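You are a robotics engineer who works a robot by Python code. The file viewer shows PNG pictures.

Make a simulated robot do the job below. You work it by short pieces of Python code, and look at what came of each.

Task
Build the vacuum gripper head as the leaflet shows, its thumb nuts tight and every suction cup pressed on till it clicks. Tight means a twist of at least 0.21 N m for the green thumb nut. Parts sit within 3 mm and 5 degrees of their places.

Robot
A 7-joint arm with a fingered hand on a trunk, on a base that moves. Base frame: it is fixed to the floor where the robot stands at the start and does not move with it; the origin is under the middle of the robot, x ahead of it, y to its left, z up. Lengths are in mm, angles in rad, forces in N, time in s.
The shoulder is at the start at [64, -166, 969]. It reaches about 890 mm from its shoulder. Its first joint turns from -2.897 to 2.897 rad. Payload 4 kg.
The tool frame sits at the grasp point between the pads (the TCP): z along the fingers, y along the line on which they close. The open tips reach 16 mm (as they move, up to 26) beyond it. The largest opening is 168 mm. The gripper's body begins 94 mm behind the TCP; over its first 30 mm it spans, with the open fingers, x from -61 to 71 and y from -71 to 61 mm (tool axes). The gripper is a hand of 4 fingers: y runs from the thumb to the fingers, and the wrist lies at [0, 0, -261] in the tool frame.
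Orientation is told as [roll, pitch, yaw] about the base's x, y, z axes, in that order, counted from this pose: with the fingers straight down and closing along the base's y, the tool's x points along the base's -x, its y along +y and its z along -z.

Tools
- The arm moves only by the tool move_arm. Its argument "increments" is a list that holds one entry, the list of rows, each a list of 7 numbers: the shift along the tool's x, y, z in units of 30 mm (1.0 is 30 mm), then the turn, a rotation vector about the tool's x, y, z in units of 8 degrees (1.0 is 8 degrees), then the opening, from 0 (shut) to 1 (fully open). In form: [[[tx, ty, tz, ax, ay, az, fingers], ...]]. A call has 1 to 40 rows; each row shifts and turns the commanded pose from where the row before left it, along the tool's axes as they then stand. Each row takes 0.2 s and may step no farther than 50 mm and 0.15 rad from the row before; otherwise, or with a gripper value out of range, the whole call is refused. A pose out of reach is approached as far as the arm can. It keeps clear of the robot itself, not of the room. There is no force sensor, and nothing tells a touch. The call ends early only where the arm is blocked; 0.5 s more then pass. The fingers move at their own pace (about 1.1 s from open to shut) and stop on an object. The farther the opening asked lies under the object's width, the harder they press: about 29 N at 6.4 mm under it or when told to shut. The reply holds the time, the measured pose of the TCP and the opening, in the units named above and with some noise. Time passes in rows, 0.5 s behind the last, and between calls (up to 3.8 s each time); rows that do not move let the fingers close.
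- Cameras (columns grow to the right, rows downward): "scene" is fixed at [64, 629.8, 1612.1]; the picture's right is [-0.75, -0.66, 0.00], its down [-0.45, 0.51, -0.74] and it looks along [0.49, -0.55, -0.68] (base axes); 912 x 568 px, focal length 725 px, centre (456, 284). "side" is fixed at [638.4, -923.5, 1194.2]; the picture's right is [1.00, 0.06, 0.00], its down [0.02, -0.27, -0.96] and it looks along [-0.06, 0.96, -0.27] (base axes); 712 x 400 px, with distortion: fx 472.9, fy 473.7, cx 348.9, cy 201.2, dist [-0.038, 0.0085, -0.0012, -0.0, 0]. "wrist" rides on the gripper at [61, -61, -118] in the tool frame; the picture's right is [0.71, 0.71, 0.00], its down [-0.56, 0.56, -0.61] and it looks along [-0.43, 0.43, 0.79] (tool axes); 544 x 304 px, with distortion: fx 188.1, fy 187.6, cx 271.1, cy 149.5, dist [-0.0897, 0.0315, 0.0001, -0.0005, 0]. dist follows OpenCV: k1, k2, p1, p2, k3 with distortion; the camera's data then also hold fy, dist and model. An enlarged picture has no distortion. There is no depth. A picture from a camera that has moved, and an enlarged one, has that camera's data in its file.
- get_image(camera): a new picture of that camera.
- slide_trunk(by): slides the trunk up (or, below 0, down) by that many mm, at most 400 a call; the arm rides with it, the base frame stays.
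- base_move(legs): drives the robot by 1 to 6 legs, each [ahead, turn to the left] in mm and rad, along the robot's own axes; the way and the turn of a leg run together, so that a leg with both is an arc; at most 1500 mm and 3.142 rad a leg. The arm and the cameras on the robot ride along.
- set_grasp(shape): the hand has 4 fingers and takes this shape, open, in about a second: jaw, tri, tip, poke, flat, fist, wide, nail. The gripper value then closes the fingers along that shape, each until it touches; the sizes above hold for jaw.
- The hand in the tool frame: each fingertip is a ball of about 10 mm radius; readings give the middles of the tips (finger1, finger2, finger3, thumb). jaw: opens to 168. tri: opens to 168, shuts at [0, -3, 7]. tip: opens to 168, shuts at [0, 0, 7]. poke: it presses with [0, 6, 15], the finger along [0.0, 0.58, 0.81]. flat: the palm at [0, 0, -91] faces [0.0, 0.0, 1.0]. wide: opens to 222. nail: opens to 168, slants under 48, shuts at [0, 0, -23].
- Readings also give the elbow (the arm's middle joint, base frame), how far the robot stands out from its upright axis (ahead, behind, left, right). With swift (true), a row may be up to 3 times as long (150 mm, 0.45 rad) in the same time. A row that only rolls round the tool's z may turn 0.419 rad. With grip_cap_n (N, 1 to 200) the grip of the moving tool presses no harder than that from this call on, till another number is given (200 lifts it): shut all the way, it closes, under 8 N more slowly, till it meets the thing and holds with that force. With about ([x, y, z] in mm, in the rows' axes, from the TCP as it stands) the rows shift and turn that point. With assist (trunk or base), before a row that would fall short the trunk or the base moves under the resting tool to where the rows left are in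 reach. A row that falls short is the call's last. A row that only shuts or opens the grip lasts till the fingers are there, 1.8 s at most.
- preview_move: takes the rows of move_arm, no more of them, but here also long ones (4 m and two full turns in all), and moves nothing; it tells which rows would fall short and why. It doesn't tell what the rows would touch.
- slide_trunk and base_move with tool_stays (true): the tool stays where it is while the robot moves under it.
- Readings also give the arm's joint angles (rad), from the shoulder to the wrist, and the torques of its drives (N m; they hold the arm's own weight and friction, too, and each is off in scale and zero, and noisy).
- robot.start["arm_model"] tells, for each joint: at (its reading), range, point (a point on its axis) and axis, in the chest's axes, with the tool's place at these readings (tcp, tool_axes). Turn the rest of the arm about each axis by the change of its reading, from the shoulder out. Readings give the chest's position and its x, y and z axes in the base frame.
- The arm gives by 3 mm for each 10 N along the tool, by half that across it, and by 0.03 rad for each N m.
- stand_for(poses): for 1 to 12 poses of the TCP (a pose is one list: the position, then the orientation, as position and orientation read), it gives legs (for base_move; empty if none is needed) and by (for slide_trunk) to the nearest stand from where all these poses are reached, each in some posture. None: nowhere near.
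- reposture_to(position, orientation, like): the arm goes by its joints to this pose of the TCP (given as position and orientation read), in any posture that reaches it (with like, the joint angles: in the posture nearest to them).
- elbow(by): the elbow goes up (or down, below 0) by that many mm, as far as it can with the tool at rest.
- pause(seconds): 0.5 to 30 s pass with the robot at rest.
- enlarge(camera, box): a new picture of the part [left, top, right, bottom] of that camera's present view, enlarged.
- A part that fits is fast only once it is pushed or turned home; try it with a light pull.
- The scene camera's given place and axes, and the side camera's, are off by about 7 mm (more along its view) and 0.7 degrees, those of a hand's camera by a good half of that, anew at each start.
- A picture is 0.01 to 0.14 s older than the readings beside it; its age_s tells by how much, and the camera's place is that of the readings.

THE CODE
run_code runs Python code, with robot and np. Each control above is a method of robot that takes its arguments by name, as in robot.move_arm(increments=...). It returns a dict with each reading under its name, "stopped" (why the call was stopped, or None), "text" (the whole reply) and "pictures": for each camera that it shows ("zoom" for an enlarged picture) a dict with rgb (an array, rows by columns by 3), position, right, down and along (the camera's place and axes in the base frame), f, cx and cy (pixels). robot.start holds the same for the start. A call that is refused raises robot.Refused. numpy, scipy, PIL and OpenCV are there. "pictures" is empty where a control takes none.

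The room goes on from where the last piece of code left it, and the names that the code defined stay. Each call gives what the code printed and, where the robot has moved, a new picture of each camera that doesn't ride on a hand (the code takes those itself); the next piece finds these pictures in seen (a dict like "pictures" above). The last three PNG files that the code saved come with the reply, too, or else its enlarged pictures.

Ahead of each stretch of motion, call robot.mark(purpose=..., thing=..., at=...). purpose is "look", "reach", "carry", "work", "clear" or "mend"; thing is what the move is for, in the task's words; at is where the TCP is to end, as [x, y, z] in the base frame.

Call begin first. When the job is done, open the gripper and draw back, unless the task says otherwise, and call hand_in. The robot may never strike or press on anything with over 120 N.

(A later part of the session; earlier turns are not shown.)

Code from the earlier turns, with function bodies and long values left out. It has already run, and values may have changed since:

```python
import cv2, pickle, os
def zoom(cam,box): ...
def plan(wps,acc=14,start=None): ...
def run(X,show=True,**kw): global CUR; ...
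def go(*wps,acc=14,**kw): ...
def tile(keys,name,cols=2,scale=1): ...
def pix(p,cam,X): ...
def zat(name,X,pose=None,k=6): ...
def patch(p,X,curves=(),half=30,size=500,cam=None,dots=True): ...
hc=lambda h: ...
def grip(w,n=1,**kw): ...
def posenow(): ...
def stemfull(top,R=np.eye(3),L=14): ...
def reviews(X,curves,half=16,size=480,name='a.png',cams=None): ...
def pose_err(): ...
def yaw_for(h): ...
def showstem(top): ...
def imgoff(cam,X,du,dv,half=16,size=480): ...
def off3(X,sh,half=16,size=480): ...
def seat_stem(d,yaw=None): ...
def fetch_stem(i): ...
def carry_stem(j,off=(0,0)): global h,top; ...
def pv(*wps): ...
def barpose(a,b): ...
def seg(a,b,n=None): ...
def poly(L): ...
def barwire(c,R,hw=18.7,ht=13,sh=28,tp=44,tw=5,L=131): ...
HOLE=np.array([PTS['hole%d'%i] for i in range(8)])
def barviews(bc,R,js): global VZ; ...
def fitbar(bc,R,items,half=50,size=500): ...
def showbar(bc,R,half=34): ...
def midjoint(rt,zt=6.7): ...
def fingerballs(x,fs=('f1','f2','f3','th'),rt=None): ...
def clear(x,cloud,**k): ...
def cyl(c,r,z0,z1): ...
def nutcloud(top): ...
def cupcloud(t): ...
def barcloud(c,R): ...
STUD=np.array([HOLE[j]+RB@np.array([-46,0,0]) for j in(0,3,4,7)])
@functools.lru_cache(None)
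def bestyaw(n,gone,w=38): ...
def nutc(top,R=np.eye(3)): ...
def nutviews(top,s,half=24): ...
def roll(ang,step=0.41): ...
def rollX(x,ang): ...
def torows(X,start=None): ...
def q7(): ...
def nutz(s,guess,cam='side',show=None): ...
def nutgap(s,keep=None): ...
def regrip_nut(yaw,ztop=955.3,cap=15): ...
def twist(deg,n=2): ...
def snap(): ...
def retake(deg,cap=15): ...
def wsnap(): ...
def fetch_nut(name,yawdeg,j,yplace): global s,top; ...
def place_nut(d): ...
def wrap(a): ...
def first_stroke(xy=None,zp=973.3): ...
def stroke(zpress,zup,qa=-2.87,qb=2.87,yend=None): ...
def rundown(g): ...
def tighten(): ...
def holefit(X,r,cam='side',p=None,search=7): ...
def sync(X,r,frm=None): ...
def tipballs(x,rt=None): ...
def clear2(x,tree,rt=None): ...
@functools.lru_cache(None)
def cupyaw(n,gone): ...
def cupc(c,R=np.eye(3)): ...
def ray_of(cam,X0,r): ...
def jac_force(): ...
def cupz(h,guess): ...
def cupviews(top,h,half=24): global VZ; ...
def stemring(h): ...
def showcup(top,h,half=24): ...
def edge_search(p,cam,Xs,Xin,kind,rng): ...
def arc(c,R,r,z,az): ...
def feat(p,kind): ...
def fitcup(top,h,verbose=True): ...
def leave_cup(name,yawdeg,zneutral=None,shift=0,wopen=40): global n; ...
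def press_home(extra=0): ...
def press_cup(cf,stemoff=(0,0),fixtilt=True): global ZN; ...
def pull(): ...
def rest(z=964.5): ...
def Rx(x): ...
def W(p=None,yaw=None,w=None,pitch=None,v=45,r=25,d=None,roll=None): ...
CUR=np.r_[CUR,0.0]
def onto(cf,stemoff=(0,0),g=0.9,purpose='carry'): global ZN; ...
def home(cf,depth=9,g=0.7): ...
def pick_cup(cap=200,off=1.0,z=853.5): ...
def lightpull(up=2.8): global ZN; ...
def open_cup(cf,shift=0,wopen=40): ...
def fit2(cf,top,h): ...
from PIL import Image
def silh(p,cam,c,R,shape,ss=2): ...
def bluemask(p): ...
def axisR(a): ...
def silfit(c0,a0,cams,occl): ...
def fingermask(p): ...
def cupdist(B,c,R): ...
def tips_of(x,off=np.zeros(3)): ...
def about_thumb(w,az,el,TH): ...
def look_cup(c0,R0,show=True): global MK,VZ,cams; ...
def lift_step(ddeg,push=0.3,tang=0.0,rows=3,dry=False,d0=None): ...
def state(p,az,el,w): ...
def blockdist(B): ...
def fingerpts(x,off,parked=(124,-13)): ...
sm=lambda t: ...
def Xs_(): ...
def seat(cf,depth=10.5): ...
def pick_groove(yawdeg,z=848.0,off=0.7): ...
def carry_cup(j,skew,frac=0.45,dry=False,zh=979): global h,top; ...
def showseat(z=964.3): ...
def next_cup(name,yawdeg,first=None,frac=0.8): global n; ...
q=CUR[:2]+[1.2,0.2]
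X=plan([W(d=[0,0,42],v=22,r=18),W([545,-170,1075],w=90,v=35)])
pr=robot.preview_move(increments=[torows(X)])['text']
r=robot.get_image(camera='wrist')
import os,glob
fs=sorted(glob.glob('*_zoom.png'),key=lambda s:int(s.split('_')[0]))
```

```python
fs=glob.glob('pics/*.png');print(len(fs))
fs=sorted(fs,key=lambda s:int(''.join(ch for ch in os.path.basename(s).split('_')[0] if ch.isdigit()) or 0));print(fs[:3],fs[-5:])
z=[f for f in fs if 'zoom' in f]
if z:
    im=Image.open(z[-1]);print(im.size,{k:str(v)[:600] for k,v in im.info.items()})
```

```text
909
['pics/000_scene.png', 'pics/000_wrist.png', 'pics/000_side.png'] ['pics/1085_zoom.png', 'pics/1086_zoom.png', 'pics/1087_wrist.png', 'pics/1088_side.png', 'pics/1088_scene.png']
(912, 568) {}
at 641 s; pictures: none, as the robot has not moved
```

```python
idx=lambda s:int(os.path.basename(s).split('_')[0])
old=[f for f in z if 560<=idx(f)<1070 and Image.open(f).size==(912,568)]
OI={f:np.array(Image.open(f).convert('RGB')) for f in old}
out=[]
for i in range(4):
    X=np.r_[STUD[i][:2],950];p=zat('scene',X);u,v=np.round(pix(p,p['cam'],X)).astype(int);T=p['rgb'][v-85:v+85,u-90:u+90]
    hits=[]
    for f,I in OI.items():
        m=cv2.matchTemplate(I,T,cv2.TM_CCOEFF_NORMED);_,s,_,l=cv2.minMaxLoc(m)
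        if s>0.9: hits.append((idx(f),round(s,3),f,l))
    print(i,[(a,b) for a,b,_,_ in hits][:14])
    if hits:
        a,b,f,l=[k for k in hits if k[1]>0.94][0] if any(k[1]>0.94 for k in hits) else hits[0];O=OI[f][l[1]:l[1]+170,l[0]:l[0]+180];print('  uses',a)
        gm=lambda A:np.clip((A[...,1].astype(float)-A[...,0])/(A.sum(2)+20.)*8,0,1)
        D=np.dstack([gm(O),gm(T),gm(T)])*255
        out.append(np.vstack([O,T,D.astype(np.uint8)]))
Image.fromarray(np.hstack(out)).resize((len(out)*360,1020),Image.BICUBIC).save('a.png')
```

```text
0 [(982, 0.979), (993, 0.964), (998, 0.954), (1000, 0.954), (1003, 0.913), (1005, 0.91), (1015, 0.983), (1017, 0.985), (1021, 0.981), (1033, 0.949), (1044, 0.913), (1061, 0.966), (1066, 0.964)]
  uses 982
1 [(820, 0.908), (870, 0.987), (877, 0.991), (975, 0.988), (1031, 0.988)]
  uses 870
2 [(779, 0.922), (784, 0.904), (786, 0.905), (809, 0.99), (869, 0.99), (876, 0.995), (974, 0.991), (1030, 0.991)]
  uses 809
3 [(593, 0.981), (625, 0.981), (765, 0.989), (806, 0.989), (866, 0.989), (873, 0.989), (971, 0.989), (1027, 0.989)]
  uses 593
at 641 s; pictures: a.png
```

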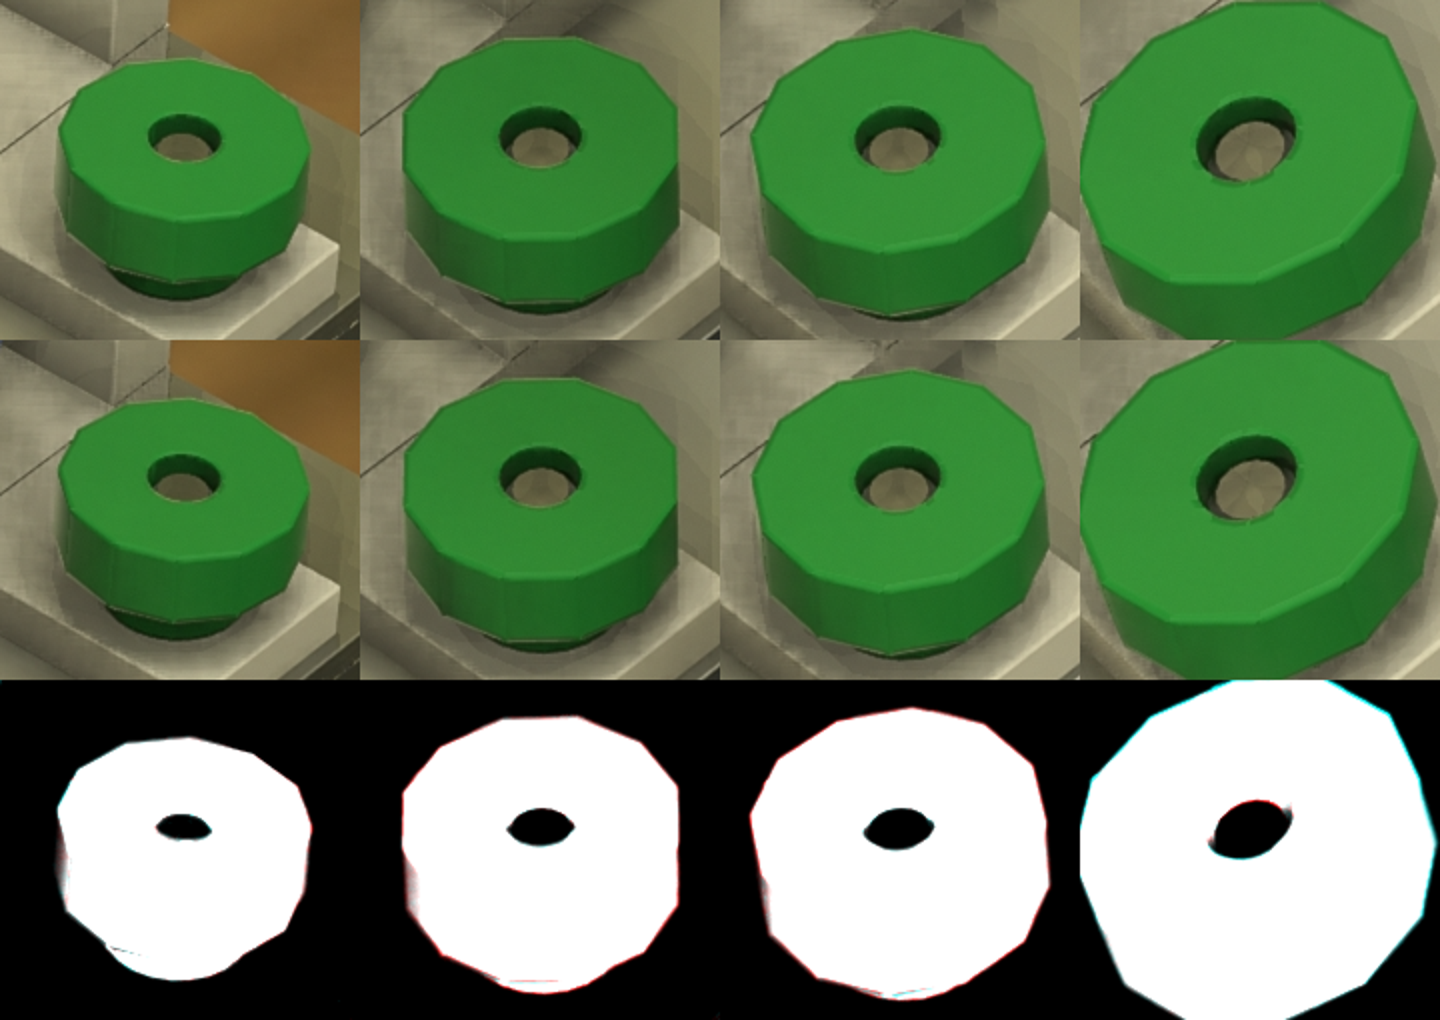

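```python
out=[]
for i,k in ((1,820),(2,779)):
    X=np.r_[STUD[i][:2],950];p=zat('scene',X);u,v=np.round(pix(p,p['cam'],X)).astype(int);T=p['rgb'][v-85:v+85,u-90:u+90]
    I=[OI[f] for f in OI if idx(f)==k][0];m=cv2.matchTemplate(gm(I).astype(np.float32),gm(T).astype(np.float32),cv2.TM_SQDIFF);_,_,l,_=cv2.minMaxLoc(m);O=I[l[1]:l[1]+170,l[0]:l[0]+180]
    out.append(np.hstack([O,T,(np.dstack([gm(O),gm(T),gm(T)])*255).astype(np.uint8)]))
Image.fromarray(np.vstack(out)).resize((1350,850),Image.BICUBIC).save('a.png')
p=zoom('scene',[170,150,570,540]);Image.fromarray(p['rgb']).save('b.png')
```

```text
at 641 s; pictures: a.png, b.png
```

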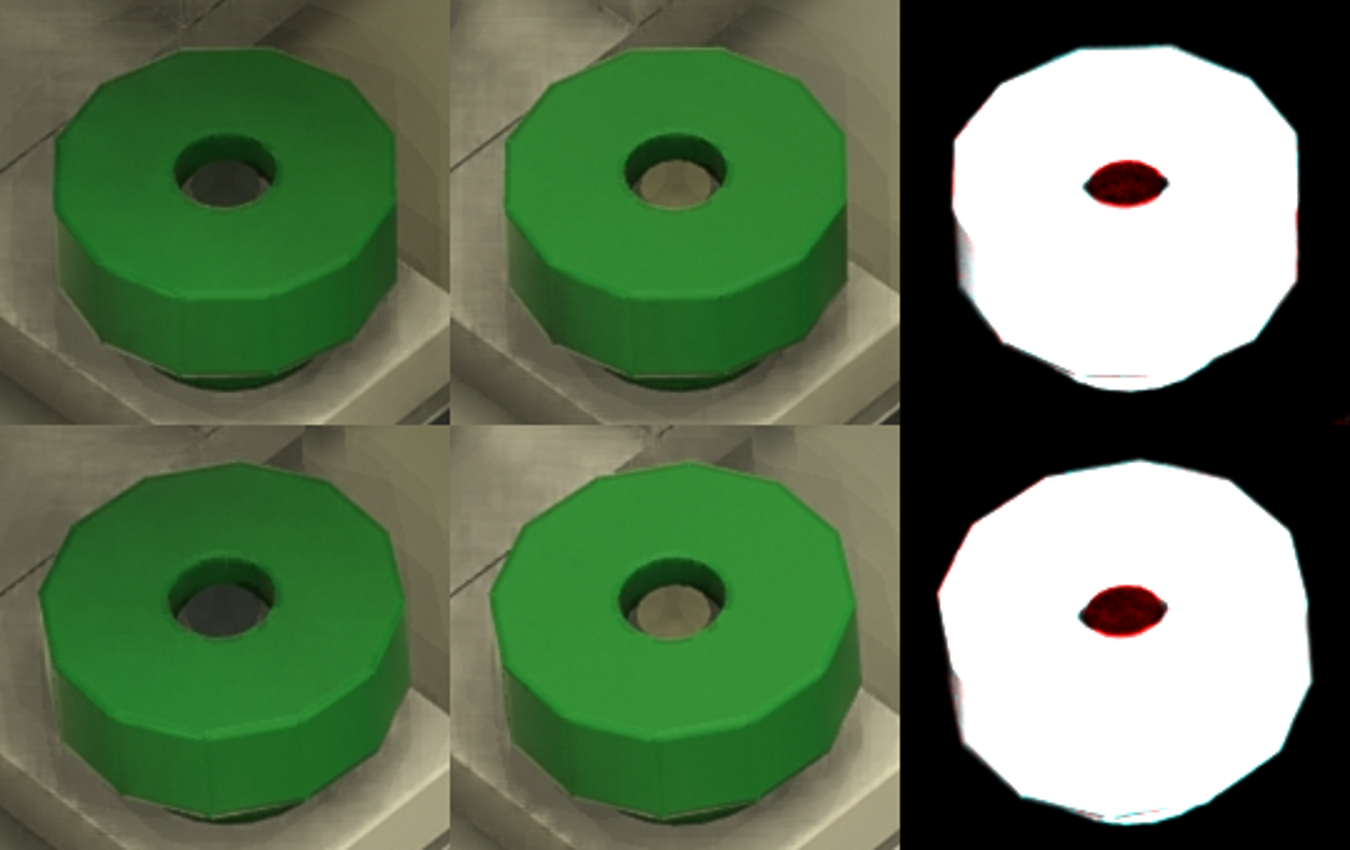

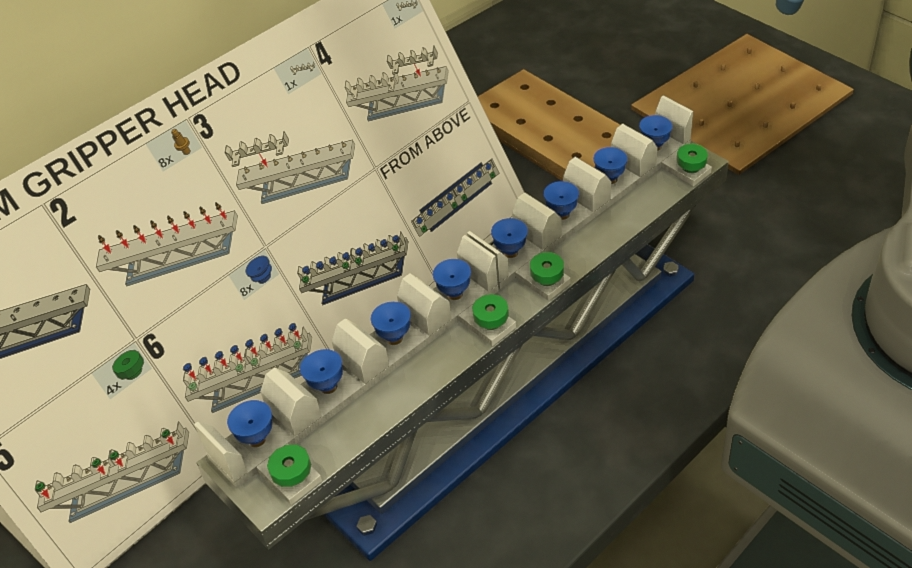

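Request:
hand_in()

```text
Handed in.
```

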